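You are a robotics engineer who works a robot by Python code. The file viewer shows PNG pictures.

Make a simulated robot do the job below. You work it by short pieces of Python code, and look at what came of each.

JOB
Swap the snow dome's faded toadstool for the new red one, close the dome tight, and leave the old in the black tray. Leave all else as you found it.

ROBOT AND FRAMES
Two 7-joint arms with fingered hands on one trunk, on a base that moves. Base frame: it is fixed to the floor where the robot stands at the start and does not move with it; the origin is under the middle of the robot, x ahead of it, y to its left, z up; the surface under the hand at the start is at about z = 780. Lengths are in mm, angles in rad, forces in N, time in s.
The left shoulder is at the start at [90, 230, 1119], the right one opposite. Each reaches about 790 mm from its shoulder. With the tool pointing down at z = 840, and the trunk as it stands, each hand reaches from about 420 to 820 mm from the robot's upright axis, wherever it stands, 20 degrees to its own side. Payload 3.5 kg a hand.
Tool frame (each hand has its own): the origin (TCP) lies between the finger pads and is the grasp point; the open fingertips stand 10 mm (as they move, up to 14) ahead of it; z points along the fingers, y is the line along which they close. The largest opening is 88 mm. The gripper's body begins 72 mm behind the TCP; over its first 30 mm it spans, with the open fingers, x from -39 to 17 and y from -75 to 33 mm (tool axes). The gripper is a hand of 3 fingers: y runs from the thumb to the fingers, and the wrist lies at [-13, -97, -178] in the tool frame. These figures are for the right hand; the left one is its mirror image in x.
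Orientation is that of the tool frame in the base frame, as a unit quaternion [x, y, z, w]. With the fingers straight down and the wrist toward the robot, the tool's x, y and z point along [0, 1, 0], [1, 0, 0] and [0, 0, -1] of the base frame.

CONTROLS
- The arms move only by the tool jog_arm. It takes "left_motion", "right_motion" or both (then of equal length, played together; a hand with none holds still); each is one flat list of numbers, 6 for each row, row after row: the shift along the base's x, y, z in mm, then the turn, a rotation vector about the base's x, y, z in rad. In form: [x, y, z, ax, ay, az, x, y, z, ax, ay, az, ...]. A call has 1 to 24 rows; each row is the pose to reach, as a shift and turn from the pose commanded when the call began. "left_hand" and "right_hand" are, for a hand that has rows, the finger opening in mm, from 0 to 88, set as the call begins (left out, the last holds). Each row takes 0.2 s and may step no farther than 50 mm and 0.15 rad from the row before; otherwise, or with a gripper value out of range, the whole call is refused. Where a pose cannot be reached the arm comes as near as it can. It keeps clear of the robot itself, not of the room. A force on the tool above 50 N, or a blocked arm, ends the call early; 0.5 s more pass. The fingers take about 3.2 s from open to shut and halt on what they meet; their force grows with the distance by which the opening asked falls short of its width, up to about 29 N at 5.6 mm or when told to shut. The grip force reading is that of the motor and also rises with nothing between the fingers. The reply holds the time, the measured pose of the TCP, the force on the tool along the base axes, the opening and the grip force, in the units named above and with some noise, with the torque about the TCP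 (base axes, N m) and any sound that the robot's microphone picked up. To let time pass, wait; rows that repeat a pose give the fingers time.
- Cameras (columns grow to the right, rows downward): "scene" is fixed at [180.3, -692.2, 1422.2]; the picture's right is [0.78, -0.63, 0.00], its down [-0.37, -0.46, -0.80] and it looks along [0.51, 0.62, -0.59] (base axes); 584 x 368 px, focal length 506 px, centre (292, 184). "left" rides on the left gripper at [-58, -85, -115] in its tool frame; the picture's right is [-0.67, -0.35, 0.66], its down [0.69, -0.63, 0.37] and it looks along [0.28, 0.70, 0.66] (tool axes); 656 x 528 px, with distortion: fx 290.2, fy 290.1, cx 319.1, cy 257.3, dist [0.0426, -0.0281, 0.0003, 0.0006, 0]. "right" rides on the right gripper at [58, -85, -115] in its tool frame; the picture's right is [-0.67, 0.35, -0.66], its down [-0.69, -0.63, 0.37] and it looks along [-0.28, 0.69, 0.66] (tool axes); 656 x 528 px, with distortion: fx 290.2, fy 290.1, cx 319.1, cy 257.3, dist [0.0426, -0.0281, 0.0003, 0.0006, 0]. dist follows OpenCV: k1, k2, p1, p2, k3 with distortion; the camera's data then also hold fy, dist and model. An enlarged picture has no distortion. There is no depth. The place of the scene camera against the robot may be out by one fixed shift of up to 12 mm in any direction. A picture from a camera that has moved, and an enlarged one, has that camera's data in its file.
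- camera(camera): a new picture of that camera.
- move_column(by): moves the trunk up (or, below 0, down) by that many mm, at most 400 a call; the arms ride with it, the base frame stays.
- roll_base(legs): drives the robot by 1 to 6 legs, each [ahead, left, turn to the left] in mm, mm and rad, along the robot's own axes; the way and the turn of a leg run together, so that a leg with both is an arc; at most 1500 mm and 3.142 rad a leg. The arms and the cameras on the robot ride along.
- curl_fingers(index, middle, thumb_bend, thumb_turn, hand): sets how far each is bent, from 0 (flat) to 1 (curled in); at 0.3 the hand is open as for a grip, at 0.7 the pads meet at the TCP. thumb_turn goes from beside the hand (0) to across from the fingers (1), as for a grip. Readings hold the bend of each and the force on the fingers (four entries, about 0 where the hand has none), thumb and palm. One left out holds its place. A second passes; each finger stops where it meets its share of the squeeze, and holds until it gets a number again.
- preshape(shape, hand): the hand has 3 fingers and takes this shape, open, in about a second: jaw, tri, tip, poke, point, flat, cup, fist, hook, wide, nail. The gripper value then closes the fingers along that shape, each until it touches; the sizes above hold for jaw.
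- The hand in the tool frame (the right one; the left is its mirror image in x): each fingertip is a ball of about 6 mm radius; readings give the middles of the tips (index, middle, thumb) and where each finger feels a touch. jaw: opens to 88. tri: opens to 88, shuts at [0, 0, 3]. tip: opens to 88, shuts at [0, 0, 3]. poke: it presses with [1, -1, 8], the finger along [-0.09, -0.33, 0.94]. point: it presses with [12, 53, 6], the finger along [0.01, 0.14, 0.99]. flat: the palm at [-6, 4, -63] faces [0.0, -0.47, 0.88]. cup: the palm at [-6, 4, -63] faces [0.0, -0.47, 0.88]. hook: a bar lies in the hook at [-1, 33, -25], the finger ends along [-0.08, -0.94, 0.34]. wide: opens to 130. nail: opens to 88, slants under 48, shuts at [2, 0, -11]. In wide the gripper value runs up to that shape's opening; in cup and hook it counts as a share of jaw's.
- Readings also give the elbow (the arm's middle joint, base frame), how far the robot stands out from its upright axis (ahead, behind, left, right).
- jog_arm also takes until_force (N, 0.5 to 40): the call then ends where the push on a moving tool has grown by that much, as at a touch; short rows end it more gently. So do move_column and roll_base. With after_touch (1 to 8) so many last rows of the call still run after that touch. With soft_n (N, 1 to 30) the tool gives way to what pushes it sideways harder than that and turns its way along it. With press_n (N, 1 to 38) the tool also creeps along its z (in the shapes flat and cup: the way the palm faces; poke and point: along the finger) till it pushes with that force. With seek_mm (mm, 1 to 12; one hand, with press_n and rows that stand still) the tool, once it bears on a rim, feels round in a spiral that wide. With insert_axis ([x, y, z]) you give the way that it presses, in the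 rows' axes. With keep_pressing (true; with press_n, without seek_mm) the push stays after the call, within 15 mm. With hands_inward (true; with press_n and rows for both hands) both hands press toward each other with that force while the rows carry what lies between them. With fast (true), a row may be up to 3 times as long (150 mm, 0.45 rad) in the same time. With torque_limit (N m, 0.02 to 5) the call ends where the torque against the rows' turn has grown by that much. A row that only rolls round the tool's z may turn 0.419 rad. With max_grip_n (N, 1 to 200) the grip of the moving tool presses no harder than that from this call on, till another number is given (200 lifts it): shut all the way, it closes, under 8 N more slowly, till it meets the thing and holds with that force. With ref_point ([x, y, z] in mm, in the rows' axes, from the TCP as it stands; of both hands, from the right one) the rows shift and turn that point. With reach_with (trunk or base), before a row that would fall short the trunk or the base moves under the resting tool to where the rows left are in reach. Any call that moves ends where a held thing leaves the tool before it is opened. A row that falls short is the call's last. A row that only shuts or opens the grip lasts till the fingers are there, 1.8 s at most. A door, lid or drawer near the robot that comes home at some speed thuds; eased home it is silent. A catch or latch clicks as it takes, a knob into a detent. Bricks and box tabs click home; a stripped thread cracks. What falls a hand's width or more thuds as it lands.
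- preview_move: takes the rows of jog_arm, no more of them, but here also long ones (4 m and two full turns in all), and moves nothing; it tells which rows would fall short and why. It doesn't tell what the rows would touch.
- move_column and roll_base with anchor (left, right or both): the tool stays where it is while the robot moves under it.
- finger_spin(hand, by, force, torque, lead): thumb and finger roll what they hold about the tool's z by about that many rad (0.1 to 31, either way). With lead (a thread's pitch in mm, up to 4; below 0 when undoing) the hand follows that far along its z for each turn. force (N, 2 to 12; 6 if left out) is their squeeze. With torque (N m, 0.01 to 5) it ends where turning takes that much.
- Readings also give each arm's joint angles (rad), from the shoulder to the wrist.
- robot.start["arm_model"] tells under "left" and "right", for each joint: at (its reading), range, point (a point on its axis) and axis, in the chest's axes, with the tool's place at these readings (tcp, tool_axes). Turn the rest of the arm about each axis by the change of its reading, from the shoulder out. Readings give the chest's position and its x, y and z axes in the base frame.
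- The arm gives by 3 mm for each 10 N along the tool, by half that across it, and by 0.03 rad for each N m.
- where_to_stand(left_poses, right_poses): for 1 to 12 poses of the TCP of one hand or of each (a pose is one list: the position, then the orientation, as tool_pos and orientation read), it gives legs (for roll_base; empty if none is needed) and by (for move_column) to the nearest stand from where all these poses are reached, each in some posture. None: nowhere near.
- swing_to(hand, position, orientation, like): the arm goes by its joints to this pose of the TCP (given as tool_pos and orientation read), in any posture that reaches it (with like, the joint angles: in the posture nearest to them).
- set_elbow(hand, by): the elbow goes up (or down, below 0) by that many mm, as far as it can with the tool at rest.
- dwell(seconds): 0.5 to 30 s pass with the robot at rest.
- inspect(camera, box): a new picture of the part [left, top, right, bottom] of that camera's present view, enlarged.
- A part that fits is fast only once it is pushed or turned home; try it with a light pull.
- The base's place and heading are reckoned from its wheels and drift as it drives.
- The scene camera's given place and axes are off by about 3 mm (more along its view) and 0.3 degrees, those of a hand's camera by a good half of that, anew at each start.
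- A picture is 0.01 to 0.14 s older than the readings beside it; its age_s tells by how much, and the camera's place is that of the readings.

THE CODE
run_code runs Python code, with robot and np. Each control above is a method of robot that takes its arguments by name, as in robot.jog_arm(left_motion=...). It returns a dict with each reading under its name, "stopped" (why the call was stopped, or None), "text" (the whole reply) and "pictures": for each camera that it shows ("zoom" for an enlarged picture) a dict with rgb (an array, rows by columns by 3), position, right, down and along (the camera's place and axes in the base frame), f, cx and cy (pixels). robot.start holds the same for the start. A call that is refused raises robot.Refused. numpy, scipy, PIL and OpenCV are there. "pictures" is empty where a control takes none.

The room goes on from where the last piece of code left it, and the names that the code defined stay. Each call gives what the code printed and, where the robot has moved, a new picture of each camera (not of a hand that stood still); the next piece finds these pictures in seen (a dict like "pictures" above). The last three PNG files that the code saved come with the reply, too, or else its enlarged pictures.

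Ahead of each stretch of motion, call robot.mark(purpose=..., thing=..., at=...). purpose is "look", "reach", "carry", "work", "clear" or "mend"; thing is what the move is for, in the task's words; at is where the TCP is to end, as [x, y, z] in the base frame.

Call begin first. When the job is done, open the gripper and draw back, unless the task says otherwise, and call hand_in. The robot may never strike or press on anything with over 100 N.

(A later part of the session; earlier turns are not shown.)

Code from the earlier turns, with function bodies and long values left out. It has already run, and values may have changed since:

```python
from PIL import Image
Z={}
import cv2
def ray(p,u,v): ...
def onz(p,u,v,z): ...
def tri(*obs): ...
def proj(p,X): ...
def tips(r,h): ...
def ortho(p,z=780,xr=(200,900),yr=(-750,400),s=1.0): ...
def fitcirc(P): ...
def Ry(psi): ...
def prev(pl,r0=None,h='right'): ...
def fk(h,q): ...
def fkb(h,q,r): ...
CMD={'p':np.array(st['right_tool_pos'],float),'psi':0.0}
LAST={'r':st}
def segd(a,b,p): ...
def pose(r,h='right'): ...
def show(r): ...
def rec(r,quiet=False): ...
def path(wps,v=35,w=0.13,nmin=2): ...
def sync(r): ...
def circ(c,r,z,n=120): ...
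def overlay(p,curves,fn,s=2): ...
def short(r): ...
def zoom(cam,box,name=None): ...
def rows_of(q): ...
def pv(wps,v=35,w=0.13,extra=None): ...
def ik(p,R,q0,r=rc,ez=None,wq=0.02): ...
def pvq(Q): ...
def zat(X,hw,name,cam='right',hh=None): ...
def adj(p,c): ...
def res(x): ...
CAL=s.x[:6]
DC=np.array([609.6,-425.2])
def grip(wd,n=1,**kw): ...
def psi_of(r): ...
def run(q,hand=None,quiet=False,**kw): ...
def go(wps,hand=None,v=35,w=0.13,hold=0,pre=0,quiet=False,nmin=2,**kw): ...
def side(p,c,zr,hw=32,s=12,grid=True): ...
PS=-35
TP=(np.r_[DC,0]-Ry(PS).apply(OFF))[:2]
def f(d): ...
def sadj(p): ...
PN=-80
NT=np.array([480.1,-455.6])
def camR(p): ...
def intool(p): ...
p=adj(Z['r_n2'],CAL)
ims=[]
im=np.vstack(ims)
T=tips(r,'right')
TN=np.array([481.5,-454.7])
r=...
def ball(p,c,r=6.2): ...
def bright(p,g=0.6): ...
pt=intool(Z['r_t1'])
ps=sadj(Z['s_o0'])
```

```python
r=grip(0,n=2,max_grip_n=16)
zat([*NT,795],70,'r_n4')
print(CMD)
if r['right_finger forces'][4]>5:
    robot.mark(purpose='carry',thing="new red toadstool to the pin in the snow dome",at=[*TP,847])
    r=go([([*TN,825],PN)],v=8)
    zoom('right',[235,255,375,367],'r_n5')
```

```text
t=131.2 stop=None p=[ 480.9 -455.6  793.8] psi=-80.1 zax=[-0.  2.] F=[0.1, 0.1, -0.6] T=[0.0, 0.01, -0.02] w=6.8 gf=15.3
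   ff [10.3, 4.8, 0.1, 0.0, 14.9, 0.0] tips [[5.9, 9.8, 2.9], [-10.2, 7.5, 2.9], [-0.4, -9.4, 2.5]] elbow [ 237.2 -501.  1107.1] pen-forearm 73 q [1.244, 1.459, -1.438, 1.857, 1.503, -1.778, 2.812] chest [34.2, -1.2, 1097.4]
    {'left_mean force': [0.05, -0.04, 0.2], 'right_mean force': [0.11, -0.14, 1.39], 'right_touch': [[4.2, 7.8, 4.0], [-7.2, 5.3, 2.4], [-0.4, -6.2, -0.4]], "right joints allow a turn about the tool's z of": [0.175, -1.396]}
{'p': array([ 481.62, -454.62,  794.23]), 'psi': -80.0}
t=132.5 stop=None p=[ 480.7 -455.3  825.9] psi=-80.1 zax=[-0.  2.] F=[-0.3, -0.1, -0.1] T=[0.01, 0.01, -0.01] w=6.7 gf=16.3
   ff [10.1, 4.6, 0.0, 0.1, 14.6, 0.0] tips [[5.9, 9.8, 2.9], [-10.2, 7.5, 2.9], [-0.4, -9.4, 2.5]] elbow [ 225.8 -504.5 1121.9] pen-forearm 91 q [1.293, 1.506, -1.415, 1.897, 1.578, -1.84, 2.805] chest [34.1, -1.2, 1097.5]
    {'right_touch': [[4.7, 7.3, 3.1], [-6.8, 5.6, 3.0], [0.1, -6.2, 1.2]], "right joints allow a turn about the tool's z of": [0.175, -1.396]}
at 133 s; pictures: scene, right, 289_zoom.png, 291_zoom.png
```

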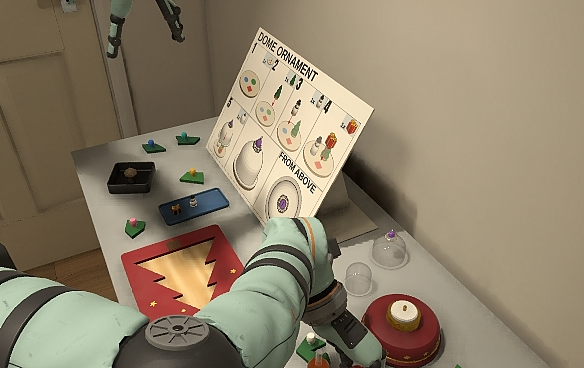

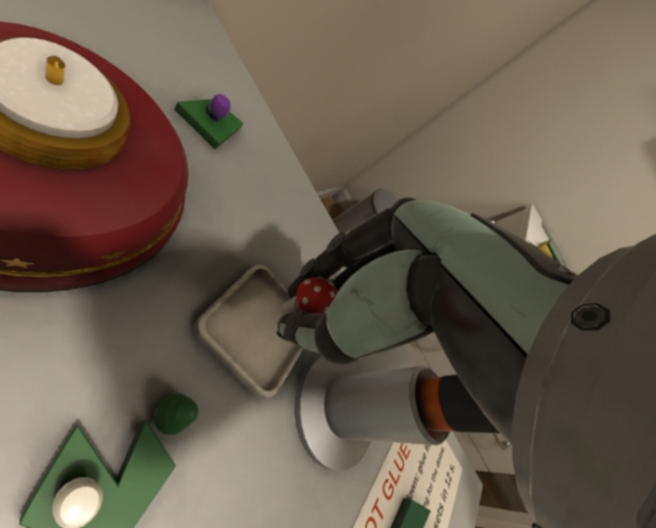

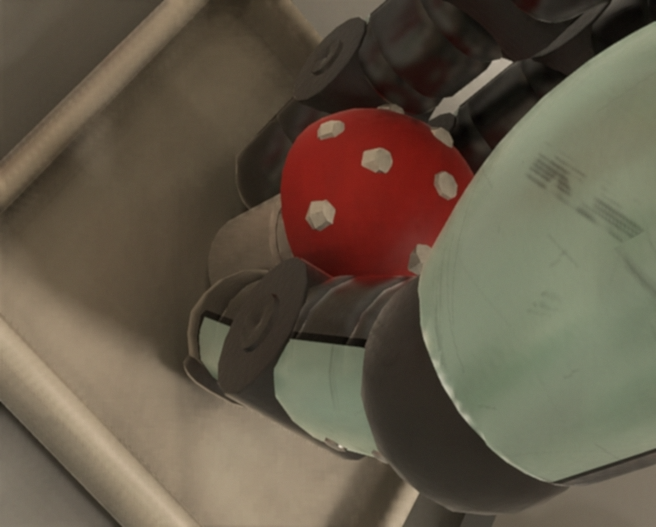

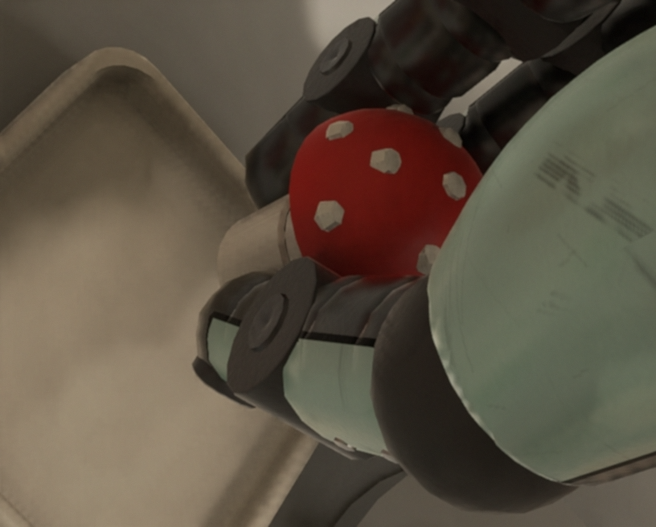

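```python
wp=[([495,-450,858],-76),([585,-429,872],-45),([*TP,860],PS)]
if pv(wp,v=25):
    r=go(wp,v=25)
    p=zat([610,-425,852],22,'s_i0',cam='scene',hh=20)
    zoom('right',[225,265,345,361],'r_i0')
    Image.fromarray(bright(Z['s_i0'])['rgb']).resize((1168,736),Image.BICUBIC).save('a.png')
    Image.fromarray(bright(Z['r_i0'],0.8)['rgb']).resize((1312,1054),Image.BICUBIC).save('b.png')
```

```text
9 every row is in reach
t=134.8 stop=None p=[ 609.9 -424.7  860. ] psi=-35.1 zax=[-5.  2.] F=[0.3, 0.6, -0.2] T=[0.01, 0.02, 0.01] w=6.7 gf=16.0
   ff [10.1, 4.7, 0.1, 0.0, 14.6, 0.1] tips [[5.9, 9.8, 2.9], [-10.2, 7.5, 2.9], [-0.4, -9.4, 2.5]] elbow [ 263.5 -484.4 1105.6] pen-forearm 107 q [1.297, 1.365, -1.234, 1.576, 1.335, -1.325, 1.709] chest [34.5, -1.2, 1097.4]
    {'right_touch': [[4.1, 8.2, 2.9], [-7.0, 4.2, 3.3], [0.0, -6.6, -0.8]], "right joints allow a turn about the tool's z of": [1.571, -1.92]}
at 135 s; pictures: scene, right, a.png, b.png
```

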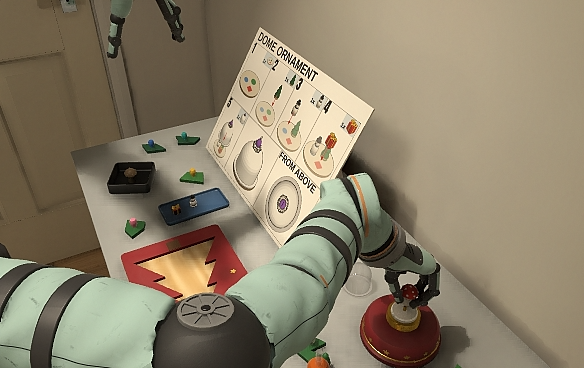

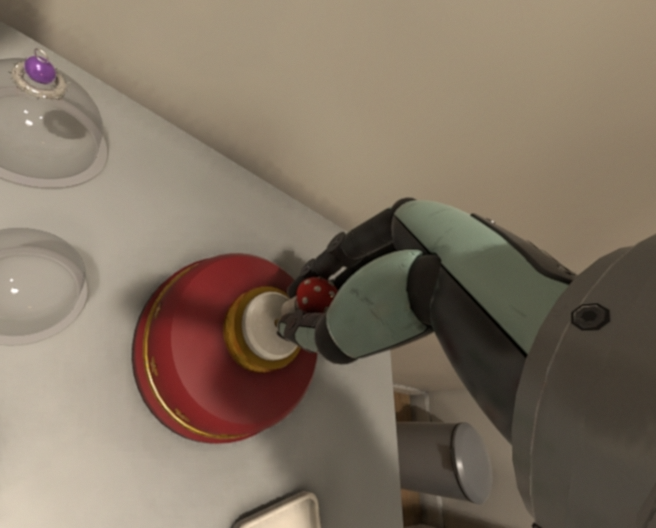

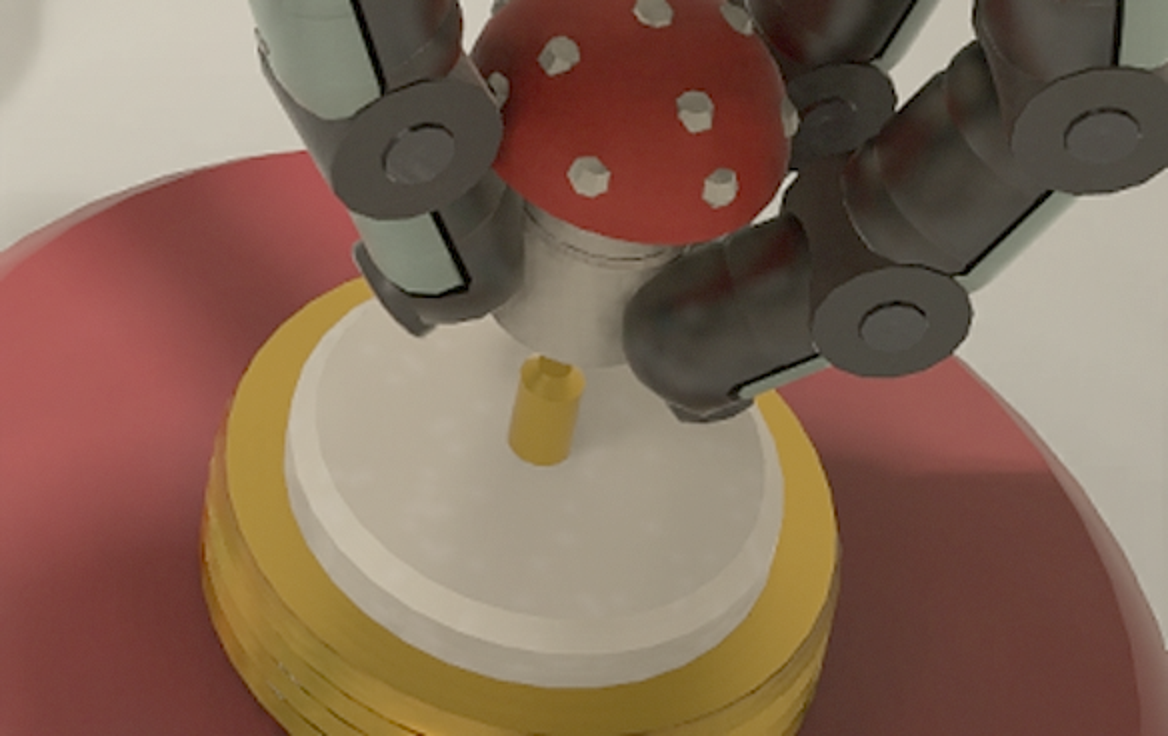

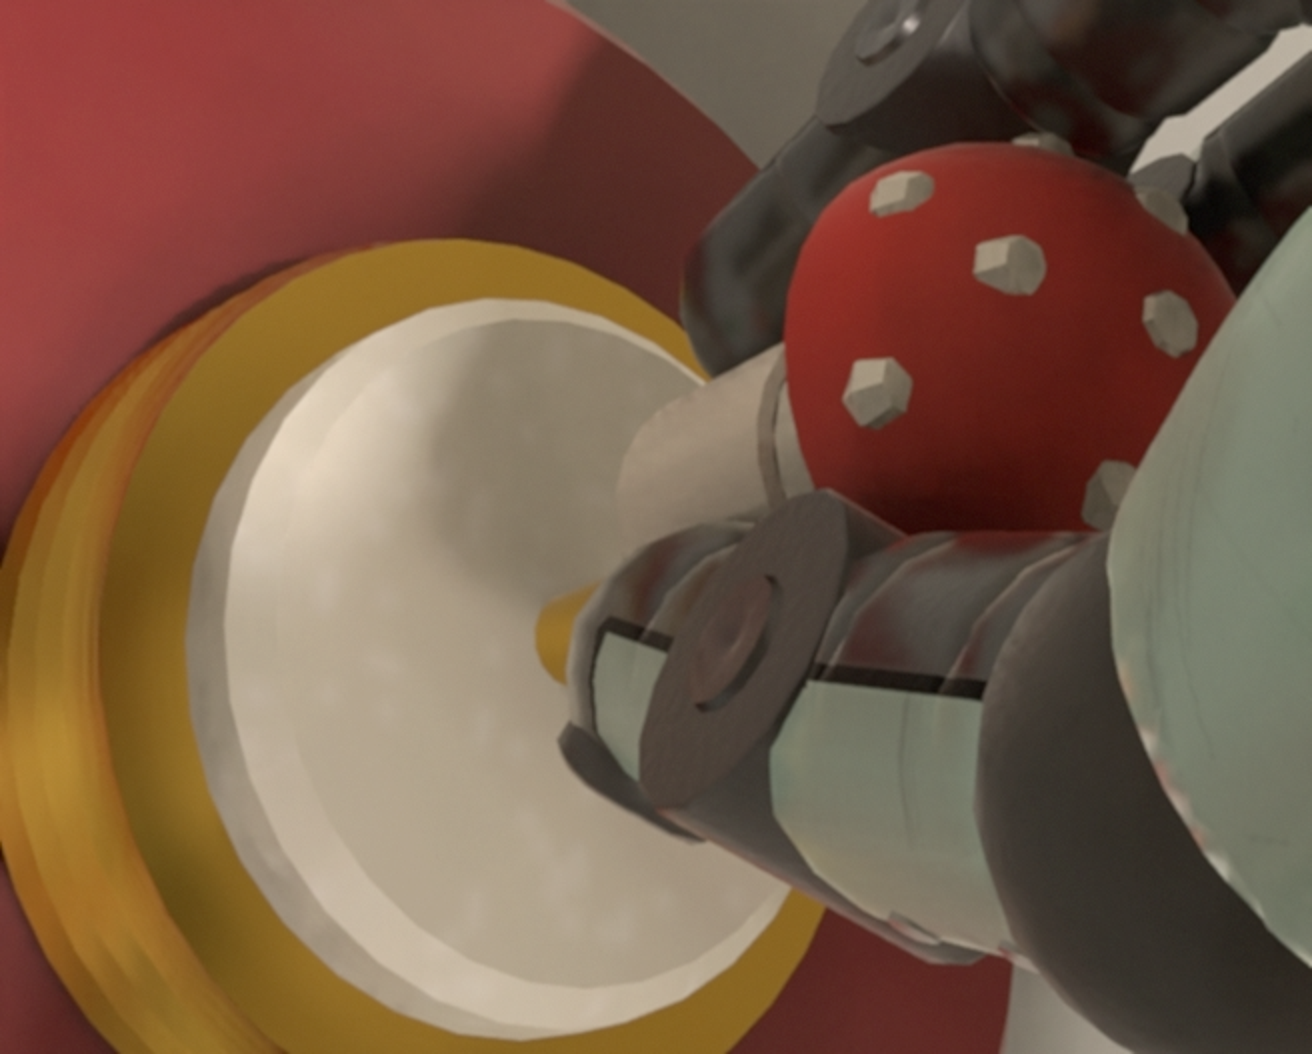

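```python
zat([610,-425,852],30,'s_i1',cam='scene',hh=30)
a=side(sadj(Z['s_i1']),DC,(820,890),hw=22,s=14);b=side(adj(Z['r_i0'],CAL),DC,(820,890),hw=22,s=14)
Image.fromarray(np.hstack([a,b])).save('a.png')
a=side(sadj(Z['s_old']),DC,(810,880),hw=22,s=14);b=side(adj(Z['r_o0'],CAL),DC,(810,880),hw=22,s=14)
Image.fromarray(np.hstack([a,b])).save('b.png')
for p in (Z['s_i1'],Z['r_i0']):
    d=DC-p['position'][:2];d/=np.linalg.norm(d);print('e',d[1],-d[0])
```

```text
e 0.5281307623811651 -0.8491630572667944
e -0.9391528020434734 -0.3434996570797306
at 135 s; pictures: a.png, b.png
```

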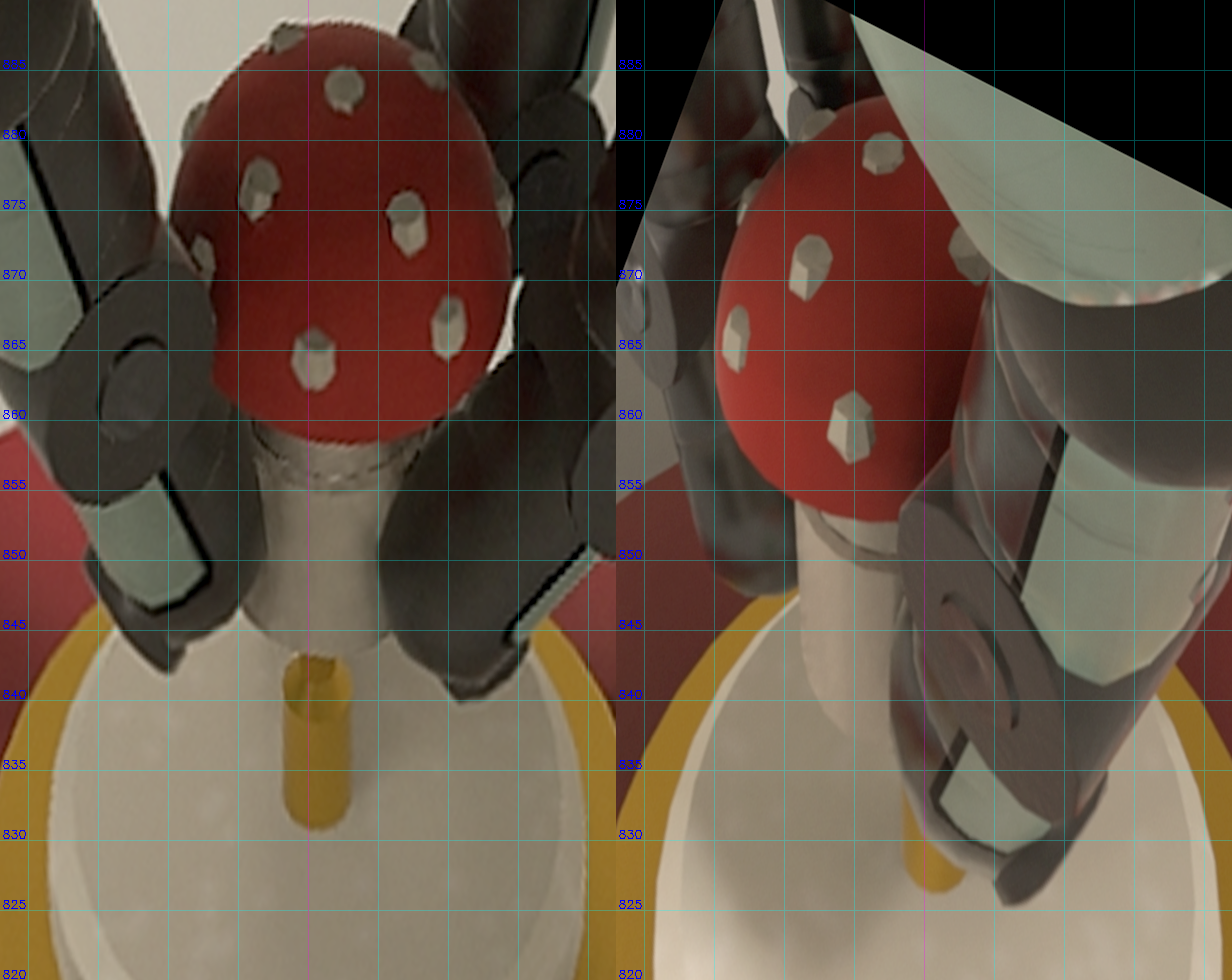

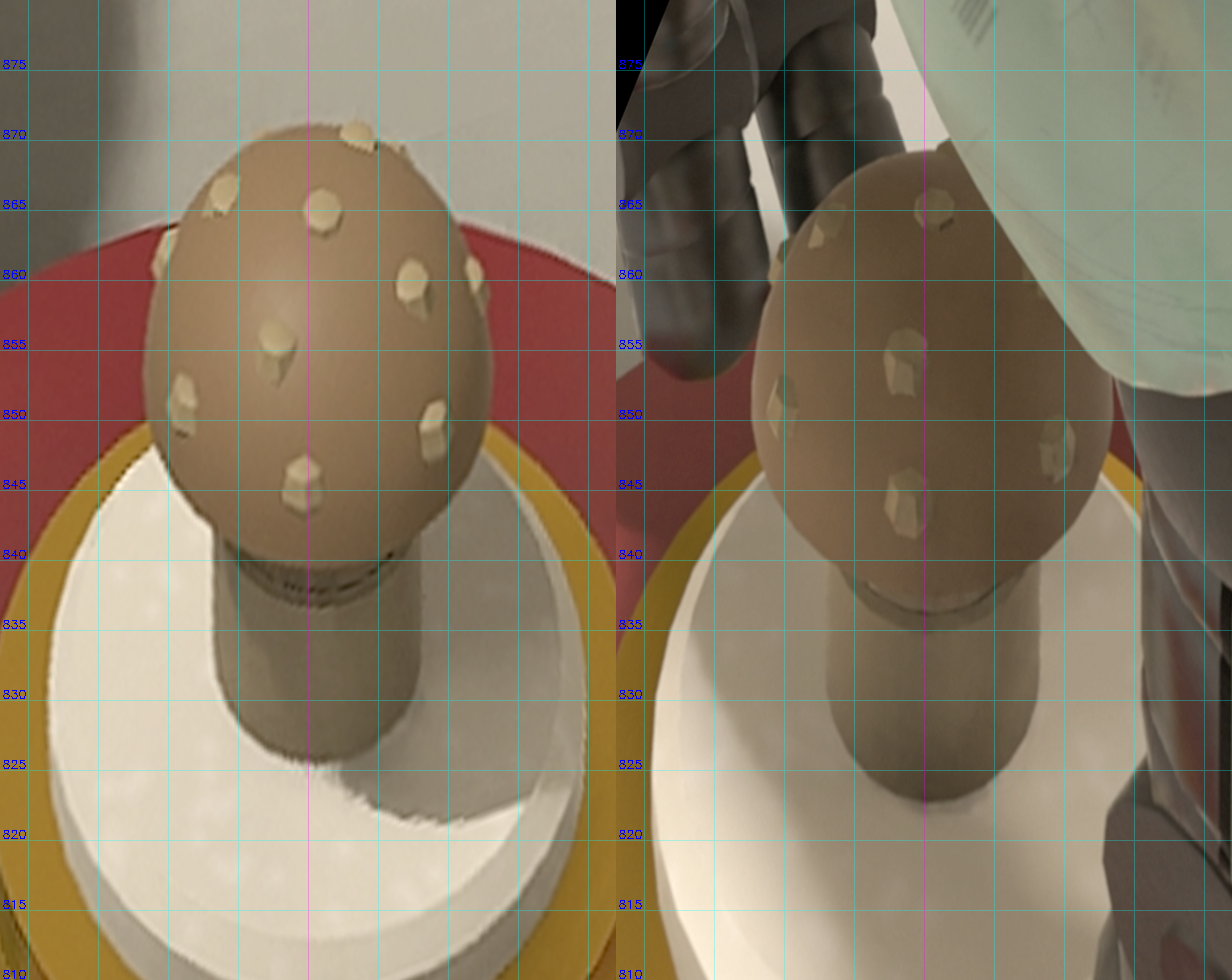

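```python
TILT=np.array([0,-0.045,0])
d=np.array([-2.7,-0.4,-3.5])
r=rec(robot.jog_arm(right_motion=[float(x) for k in (0.5,1,1) for x in np.r_[d,TILT]*k]))
CMD['p']=CMD['p']+d
def look(n,zr=(820,885)):
    zat([610,-425,852],30,'s_'+n,cam='scene',hh=30);zoom('right',[225,265,345,361],'r_'+n)
    a=side(sadj(Z['s_'+n]),DC,zr,hw=22,s=14);b=side(adj(Z['r_'+n],CAL),DC,zr,hw=22,s=14)
    Image.fromarray(np.hstack([a,b])).save(n+'.png')
look('i2')
```

```text
t=135.5 stop=None p=[ 605.9 -423.8  856.8] psi=-35.3 zax=[43.  4.] F=[-0.3, -0.4, -0.1] T=[0.04, 0.02, 0.01] w=6.8 gf=16.1
   ff [11.9, 6.4, 0.0, 0.0, 15.2, 0.0] tips [[2.5, 10.5, 3.3], [-10.2, 7.5, 2.9], [-0.4, -9.4, 2.5]] elbow [ 253.  -490.7 1100.4] pen-forearm 99 q [1.264, 1.391, -1.229, 1.627, 1.26, -1.276, 1.761] chest [34.2, -1.3, 1097.4]
    {'right_touch': [[2.0, 8.1, 2.4], [-7.2, 4.5, 3.2], [-0.7, -6.4, -0.1]], "right joints allow a turn about the tool's z of": [1.222, -2.094]}
at 136 s; pictures: scene, right, i2.png
```

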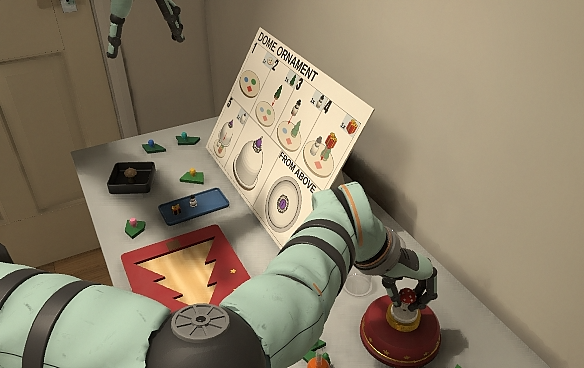

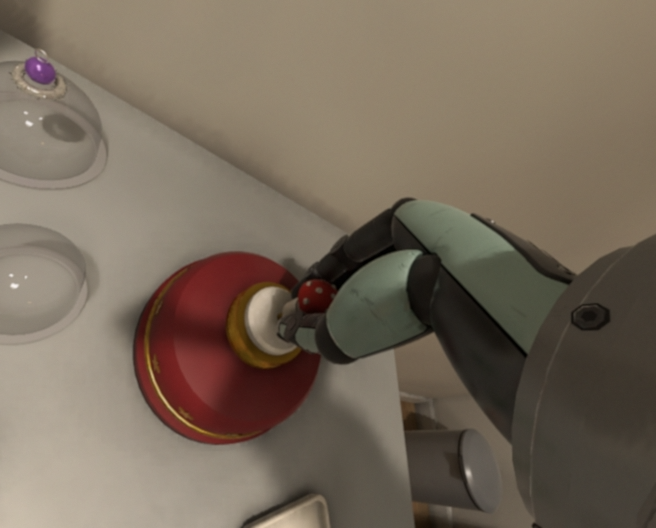

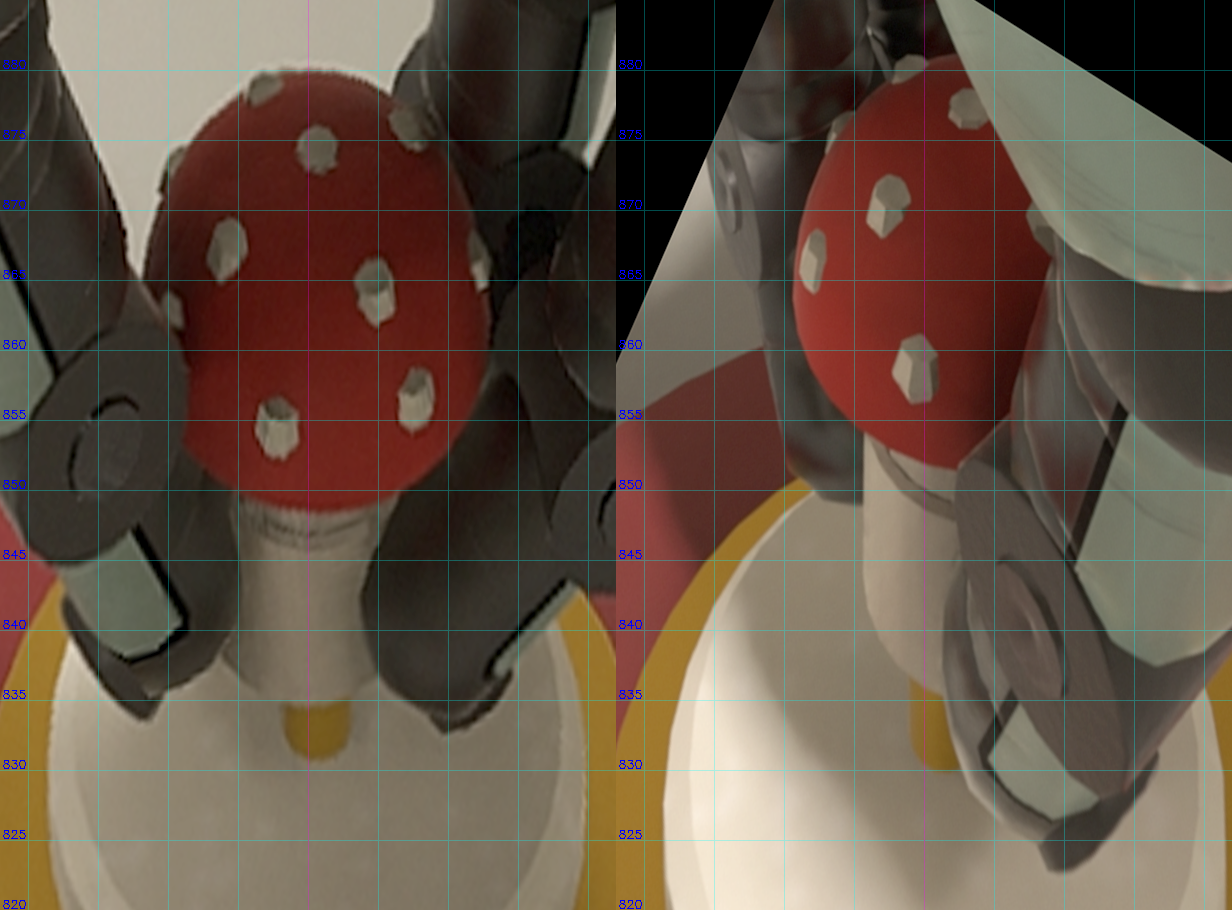

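```python
r=go([(CMD['p']+[1.4,0.8,-0.8],PS)],hold=1)
look('i3')
```

```text
t=136.2 stop=None p=[ 608.9 -423.2  856.1] psi=-35.3 zax=[43.  4.] F=[-0.2, 0.7, 0.2] T=[-0.02, -0.04, -0.02] w=6.8 gf=16.3
   ff [11.9, 6.4, 0.1, 0.0, 15.2, 0.0] tips [[2.5, 10.5, 3.3], [-10.2, 7.5, 2.9], [-0.4, -9.4, 2.5]] elbow [ 252.  -487.7 1103.6] pen-forearm 101 q [1.267, 1.384, -1.229, 1.618, 1.264, -1.279, 1.758] chest [34.4, -1.2, 1097.4]
    {'right_touch': [[2.1, 7.2, 2.9], [-7.1, 5.4, 3.0], [-1.1, -6.7, 0.2]], "right joints allow a turn about the tool's z of": [1.222, -2.094]}
at 136 s; pictures: scene, i3.png
```

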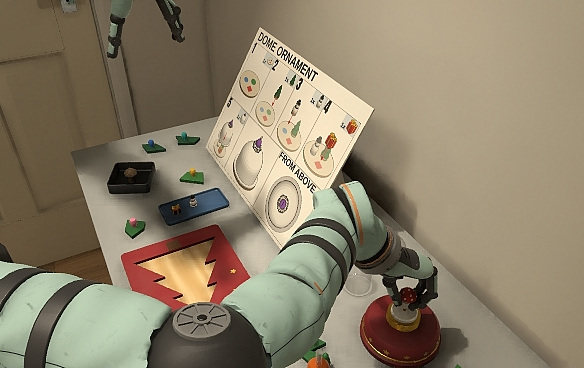

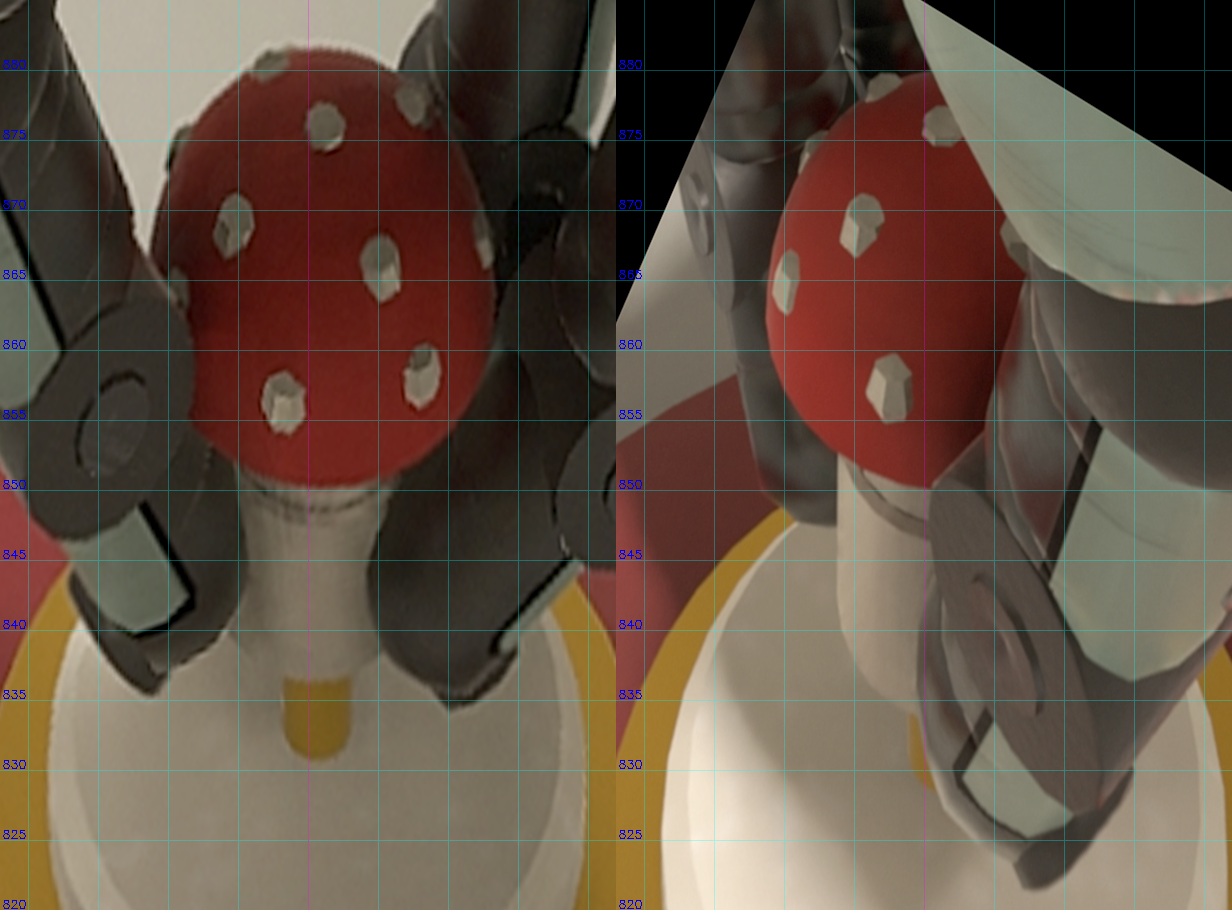

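```python
TI=CMD['p'][:2]+[-0.2,0.3]
robot.mark(purpose='work',thing="press the new red toadstool onto its pin",at=[*TI,845])
r=go([([*TI,842.5],PS)],v=1.2,until_force=8)
print(CMD,[l for l in r['text'].split('\n') if 'sound' in l or 'click' in l])
look('i4',(812,877))
```

```text
t=138.8 stop=None p=[ 608.4 -423.1  845.6] psi=-35.3 zax=[43.  4.] F=[-1.3, -0.5, 6.4] T=[0.01, 0.04, 0.02] w=7.1 gf=15.6
   ff [12.3, 7.4, 0.0, 0.1, 20.7, 0.0] tips [[6.7, 10.1, 2.2], [-10.2, 7.5, 2.9], [-1.8, -9.1, 1.7]] elbow [ 255.5 -489.2 1097.4] pen-forearm 93 q [1.248, 1.367, -1.232, 1.602, 1.237, -1.258, 1.761] chest [34.1, 0.7, 1098.4]
    {'right_touch': [[4.6, 6.9, 2.8], [-6.7, 6.9, 3.6], [-1.0, -7.1, 2.7]], "right joints allow a turn about the tool's z of": [1.222, -0.698]}
{'p': array([ 608.55, -422.98,  842.5 ]), 'psi': -35.0} []
at 139 s; pictures: scene, right, i4.png
```

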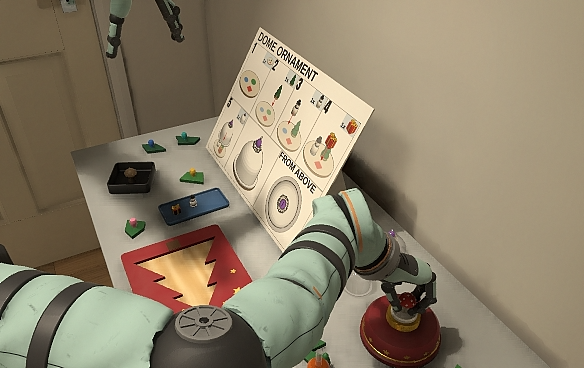

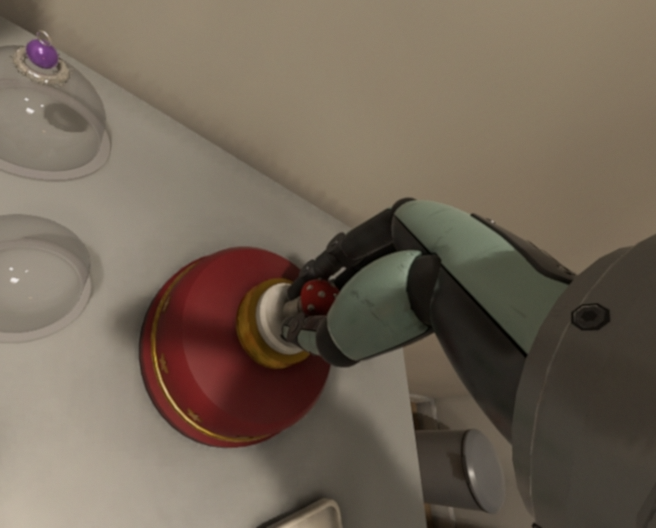

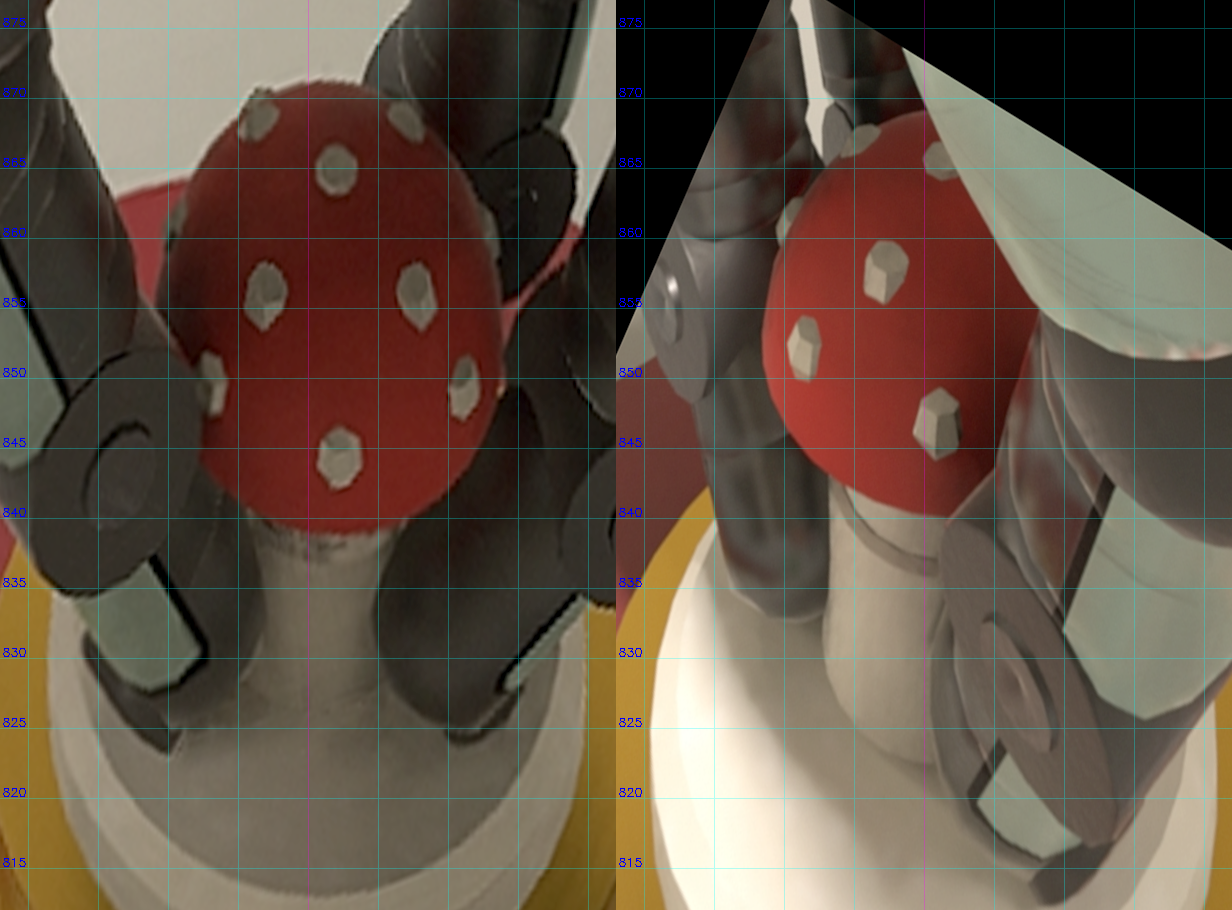

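```python
r=go([([*TI,839.8],PS)],v=0.9,hold=3,until_force=10)
print([l for l in r['text'].split('\n') if 'sound' in l or 'click' in l])
look('i5',(812,877))
robot.mark(purpose='work',thing="light pull on the new red toadstool",at=[*TI,846])
r=go([([*TI,844.2],PS)],v=1.5,hold=3)
look('i6',(812,877))
```

```text
t=140.7 stop=None p=[ 606.7 -423.7  845.7] psi=-35.3 zax=[43.  4.] F=[-1.9, -3.9, 10.4] T=[0.05, 0.1, 0.03] w=8.4 gf=16.0
   ff [13.2, 6.9, 0.0, 0.1, 24.6, 0.0] tips [[3.3, 10.0, 2.4], [-10.2, 7.5, 2.9], [1.9, -9.0, 2.5]] elbow [ 258.1 -490.5 1096.8] pen-forearm 92 q [1.246, 1.368, -1.23, 1.604, 1.234, -1.257, 1.761] chest [33.6, 0.7, 1098.3]
    {'left_mean force': [-0.41, -0.02, 0.31], 'right_mean force': [-0.73, -3.73, 10.99], 'right_touch': [[2.5, 7.6, 3.5], [-7.0, 5.4, 2.6], [2.9, -7.7, 3.9]], "right joints allow a turn about the tool's z of": [1.222, -0.698]}
[]
t=142.1 stop=None p=[ 608.6 -423.6  846.5] psi=-35.3 zax=[42.  1.] F=[-1.0, -1.4, 3.2] T=[0.04, 0.03, 0.03] w=7.0 gf=16.2
   ff [11.3, 7.2, 0.0, 0.0, 18.8, 0.0] tips [[4.8, 10.5, 3.4], [-10.2, 7.5, 2.9], [1.9, -9.0, 2.5]] elbow [ 256.2 -490.  1099.2] pen-forearm 94 q [1.248, 1.37, -1.23, 1.606, 1.239, -1.262, 1.761] chest [34.9, -1.5, 1097.0]
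    {'left_mean force': [0.25, 0.12, -0.11], 'right_mean force': [-2.02, -2.06, 3.38], 'right_touch': [[3.7, 8.0, 2.6], [-6.3, 4.2, 3.3], [1.3, -7.6, 1.0]], "right joints allow a turn about the tool's z of": [1.222, -0.698]}
at 142 s; pictures: scene, i5.png, i6.png
```

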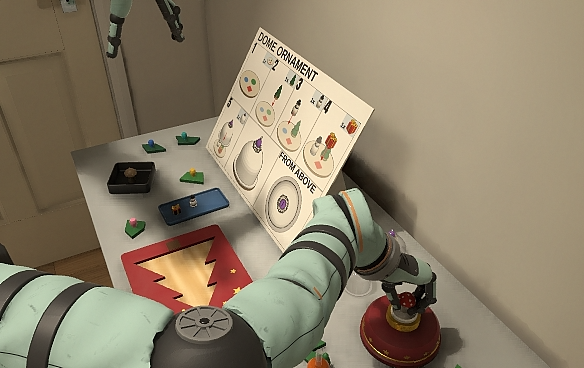

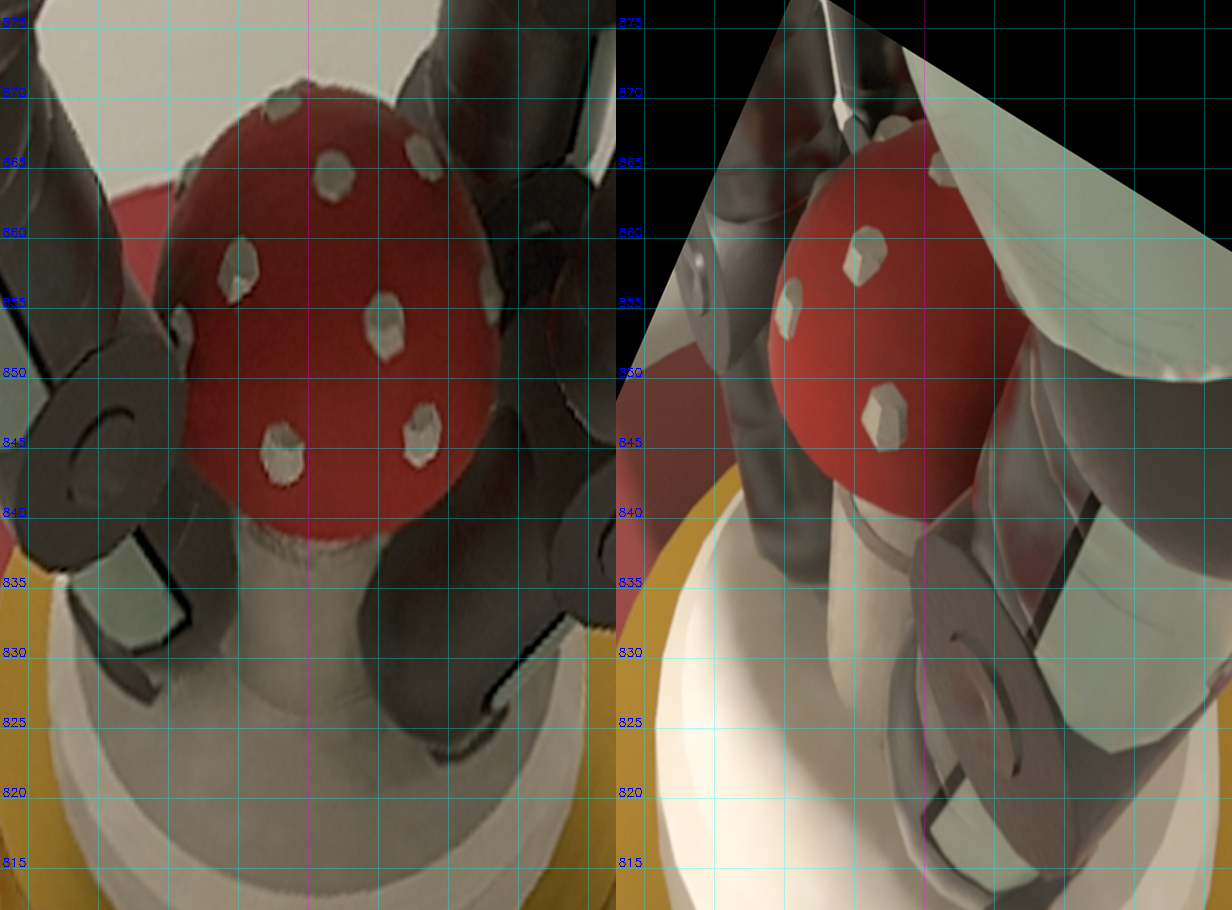

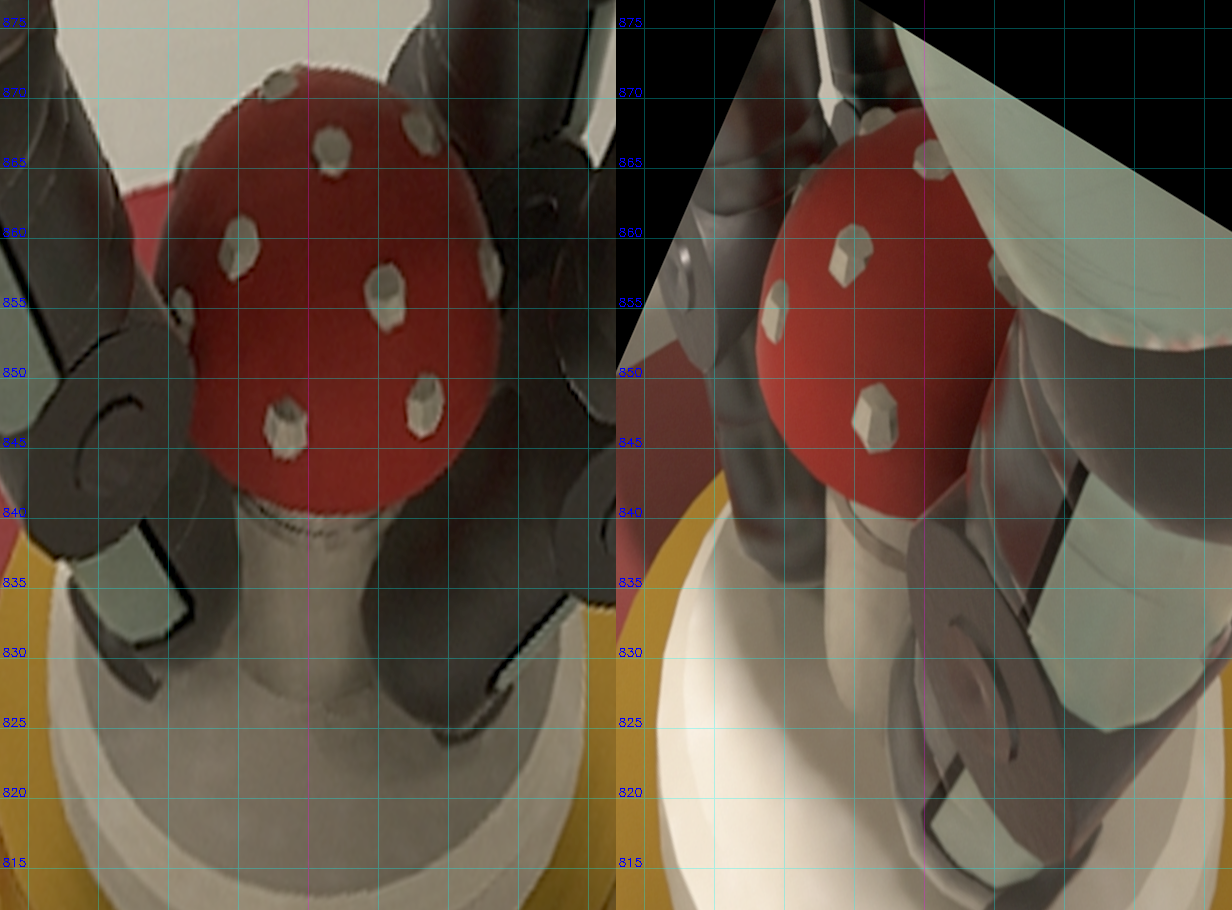

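```python
TI=TI+[-0.4,-0.2]
r=go([([*TI,847.2],PS)],v=1.0,hold=4)
look('i7',(812,877))
```

```text
t=143.8 stop=None p=[ 607.4 -423.6  847. ] psi=-35.1 zax=[41.  3.] F=[0.3, -1.0, -0.2] T=[-0.04, 0.03, -0.01] w=6.4 gf=15.8
   ff [11.5, 8.1, 0.0, 0.0, 16.1, 0.0] tips [[5.0, 9.7, 2.7], [-10.2, 7.5, 2.9], [-1.2, -9.0, 1.8]] elbow [ 256.  -490.7 1100.3] pen-forearm 94 q [1.248, 1.375, -1.229, 1.614, 1.239, -1.264, 1.766] chest [34.9, -1.2, 1097.8]
    {'left_mean force': [-0.09, -0.29, 0.0], 'right_mean force': [0.65, -1.22, -0.31], 'right_touch': [[4.2, 8.4, 2.7], [-6.9, 6.1, 2.4], [-0.7, -5.7, 1.4]], "right joints allow a turn about the tool's z of": [1.222, -0.698]}
at 144 s; pictures: scene, i7.png
```

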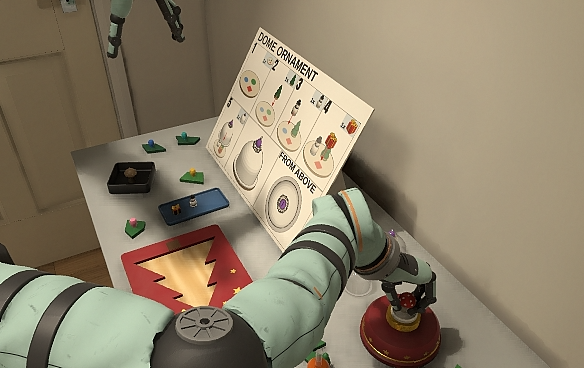

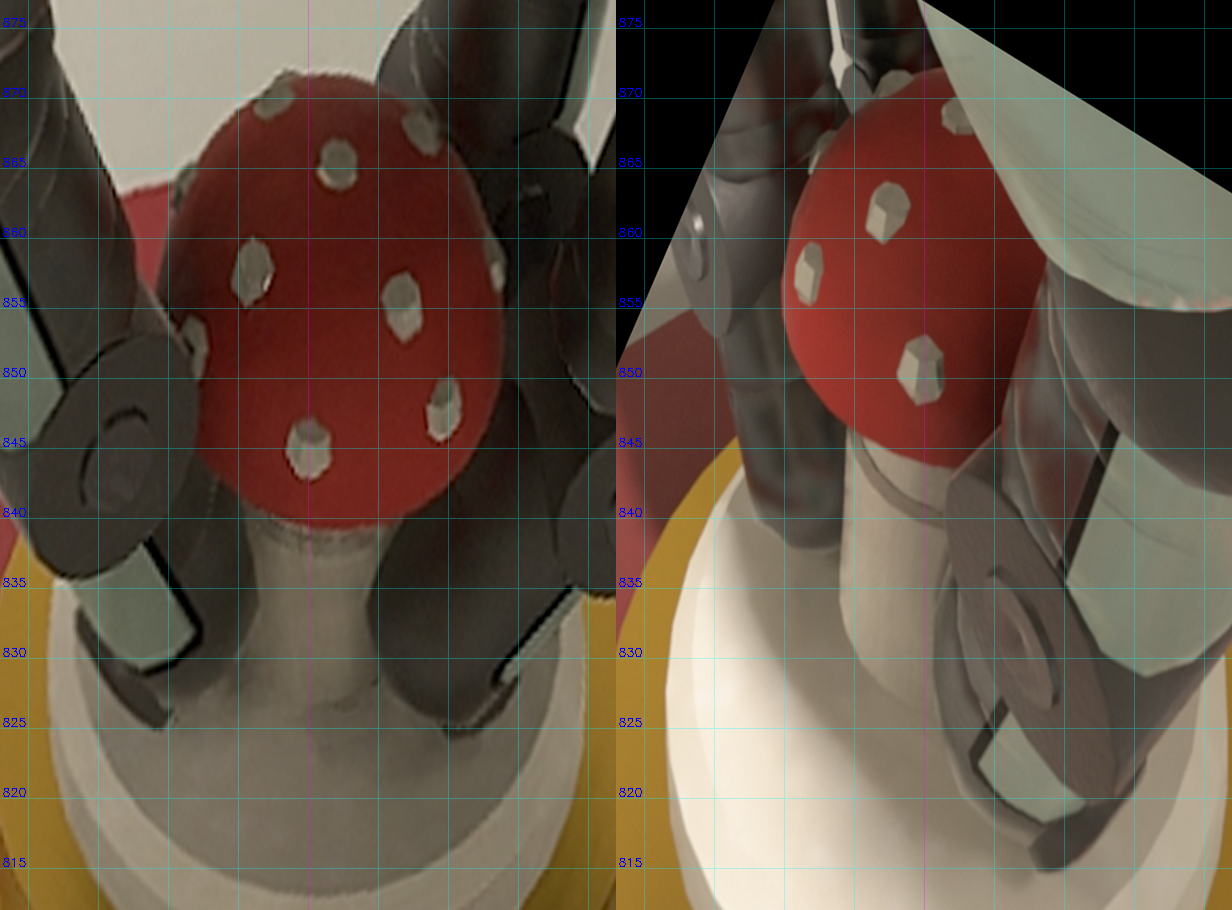

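```python
r=go([([*TI,848.3],PS)],v=1.0,hold=4)
look('i8',(812,877))
```

```text
t=145.1 stop=None p=[ 608.6 -424.3  847.5] psi=-35.1 zax=[41.  3.] F=[0.3, 0.1, 1.0] T=[-0.02, 0.0, -0.02] w=6.2 gf=15.8
   ff [11.3, 7.8, 0.0, 0.1, 14.8, 0.1] tips [[5.1, 9.8, 2.9], [-8.7, 8.1, 3.9], [-0.8, -10.4, 2.0]] elbow [ 256.  -490.7 1100.3] pen-forearm 94 q [1.25, 1.375, -1.227, 1.613, 1.243, -1.265, 1.763] chest [34.8, -1.2, 1097.8]
    {'left_mean force': [-0.15, 0.22, 0.12], 'right_mean force': [0.6, -1.19, 0.07], 'right_touch': [[4.0, 6.8, 2.7], [-6.9, 6.5, 2.6], [-0.9, -6.4, 1.6]], "right joints allow a turn about the tool's z of": [1.222, -0.698]}
at 145 s; pictures: scene, i8.png
```

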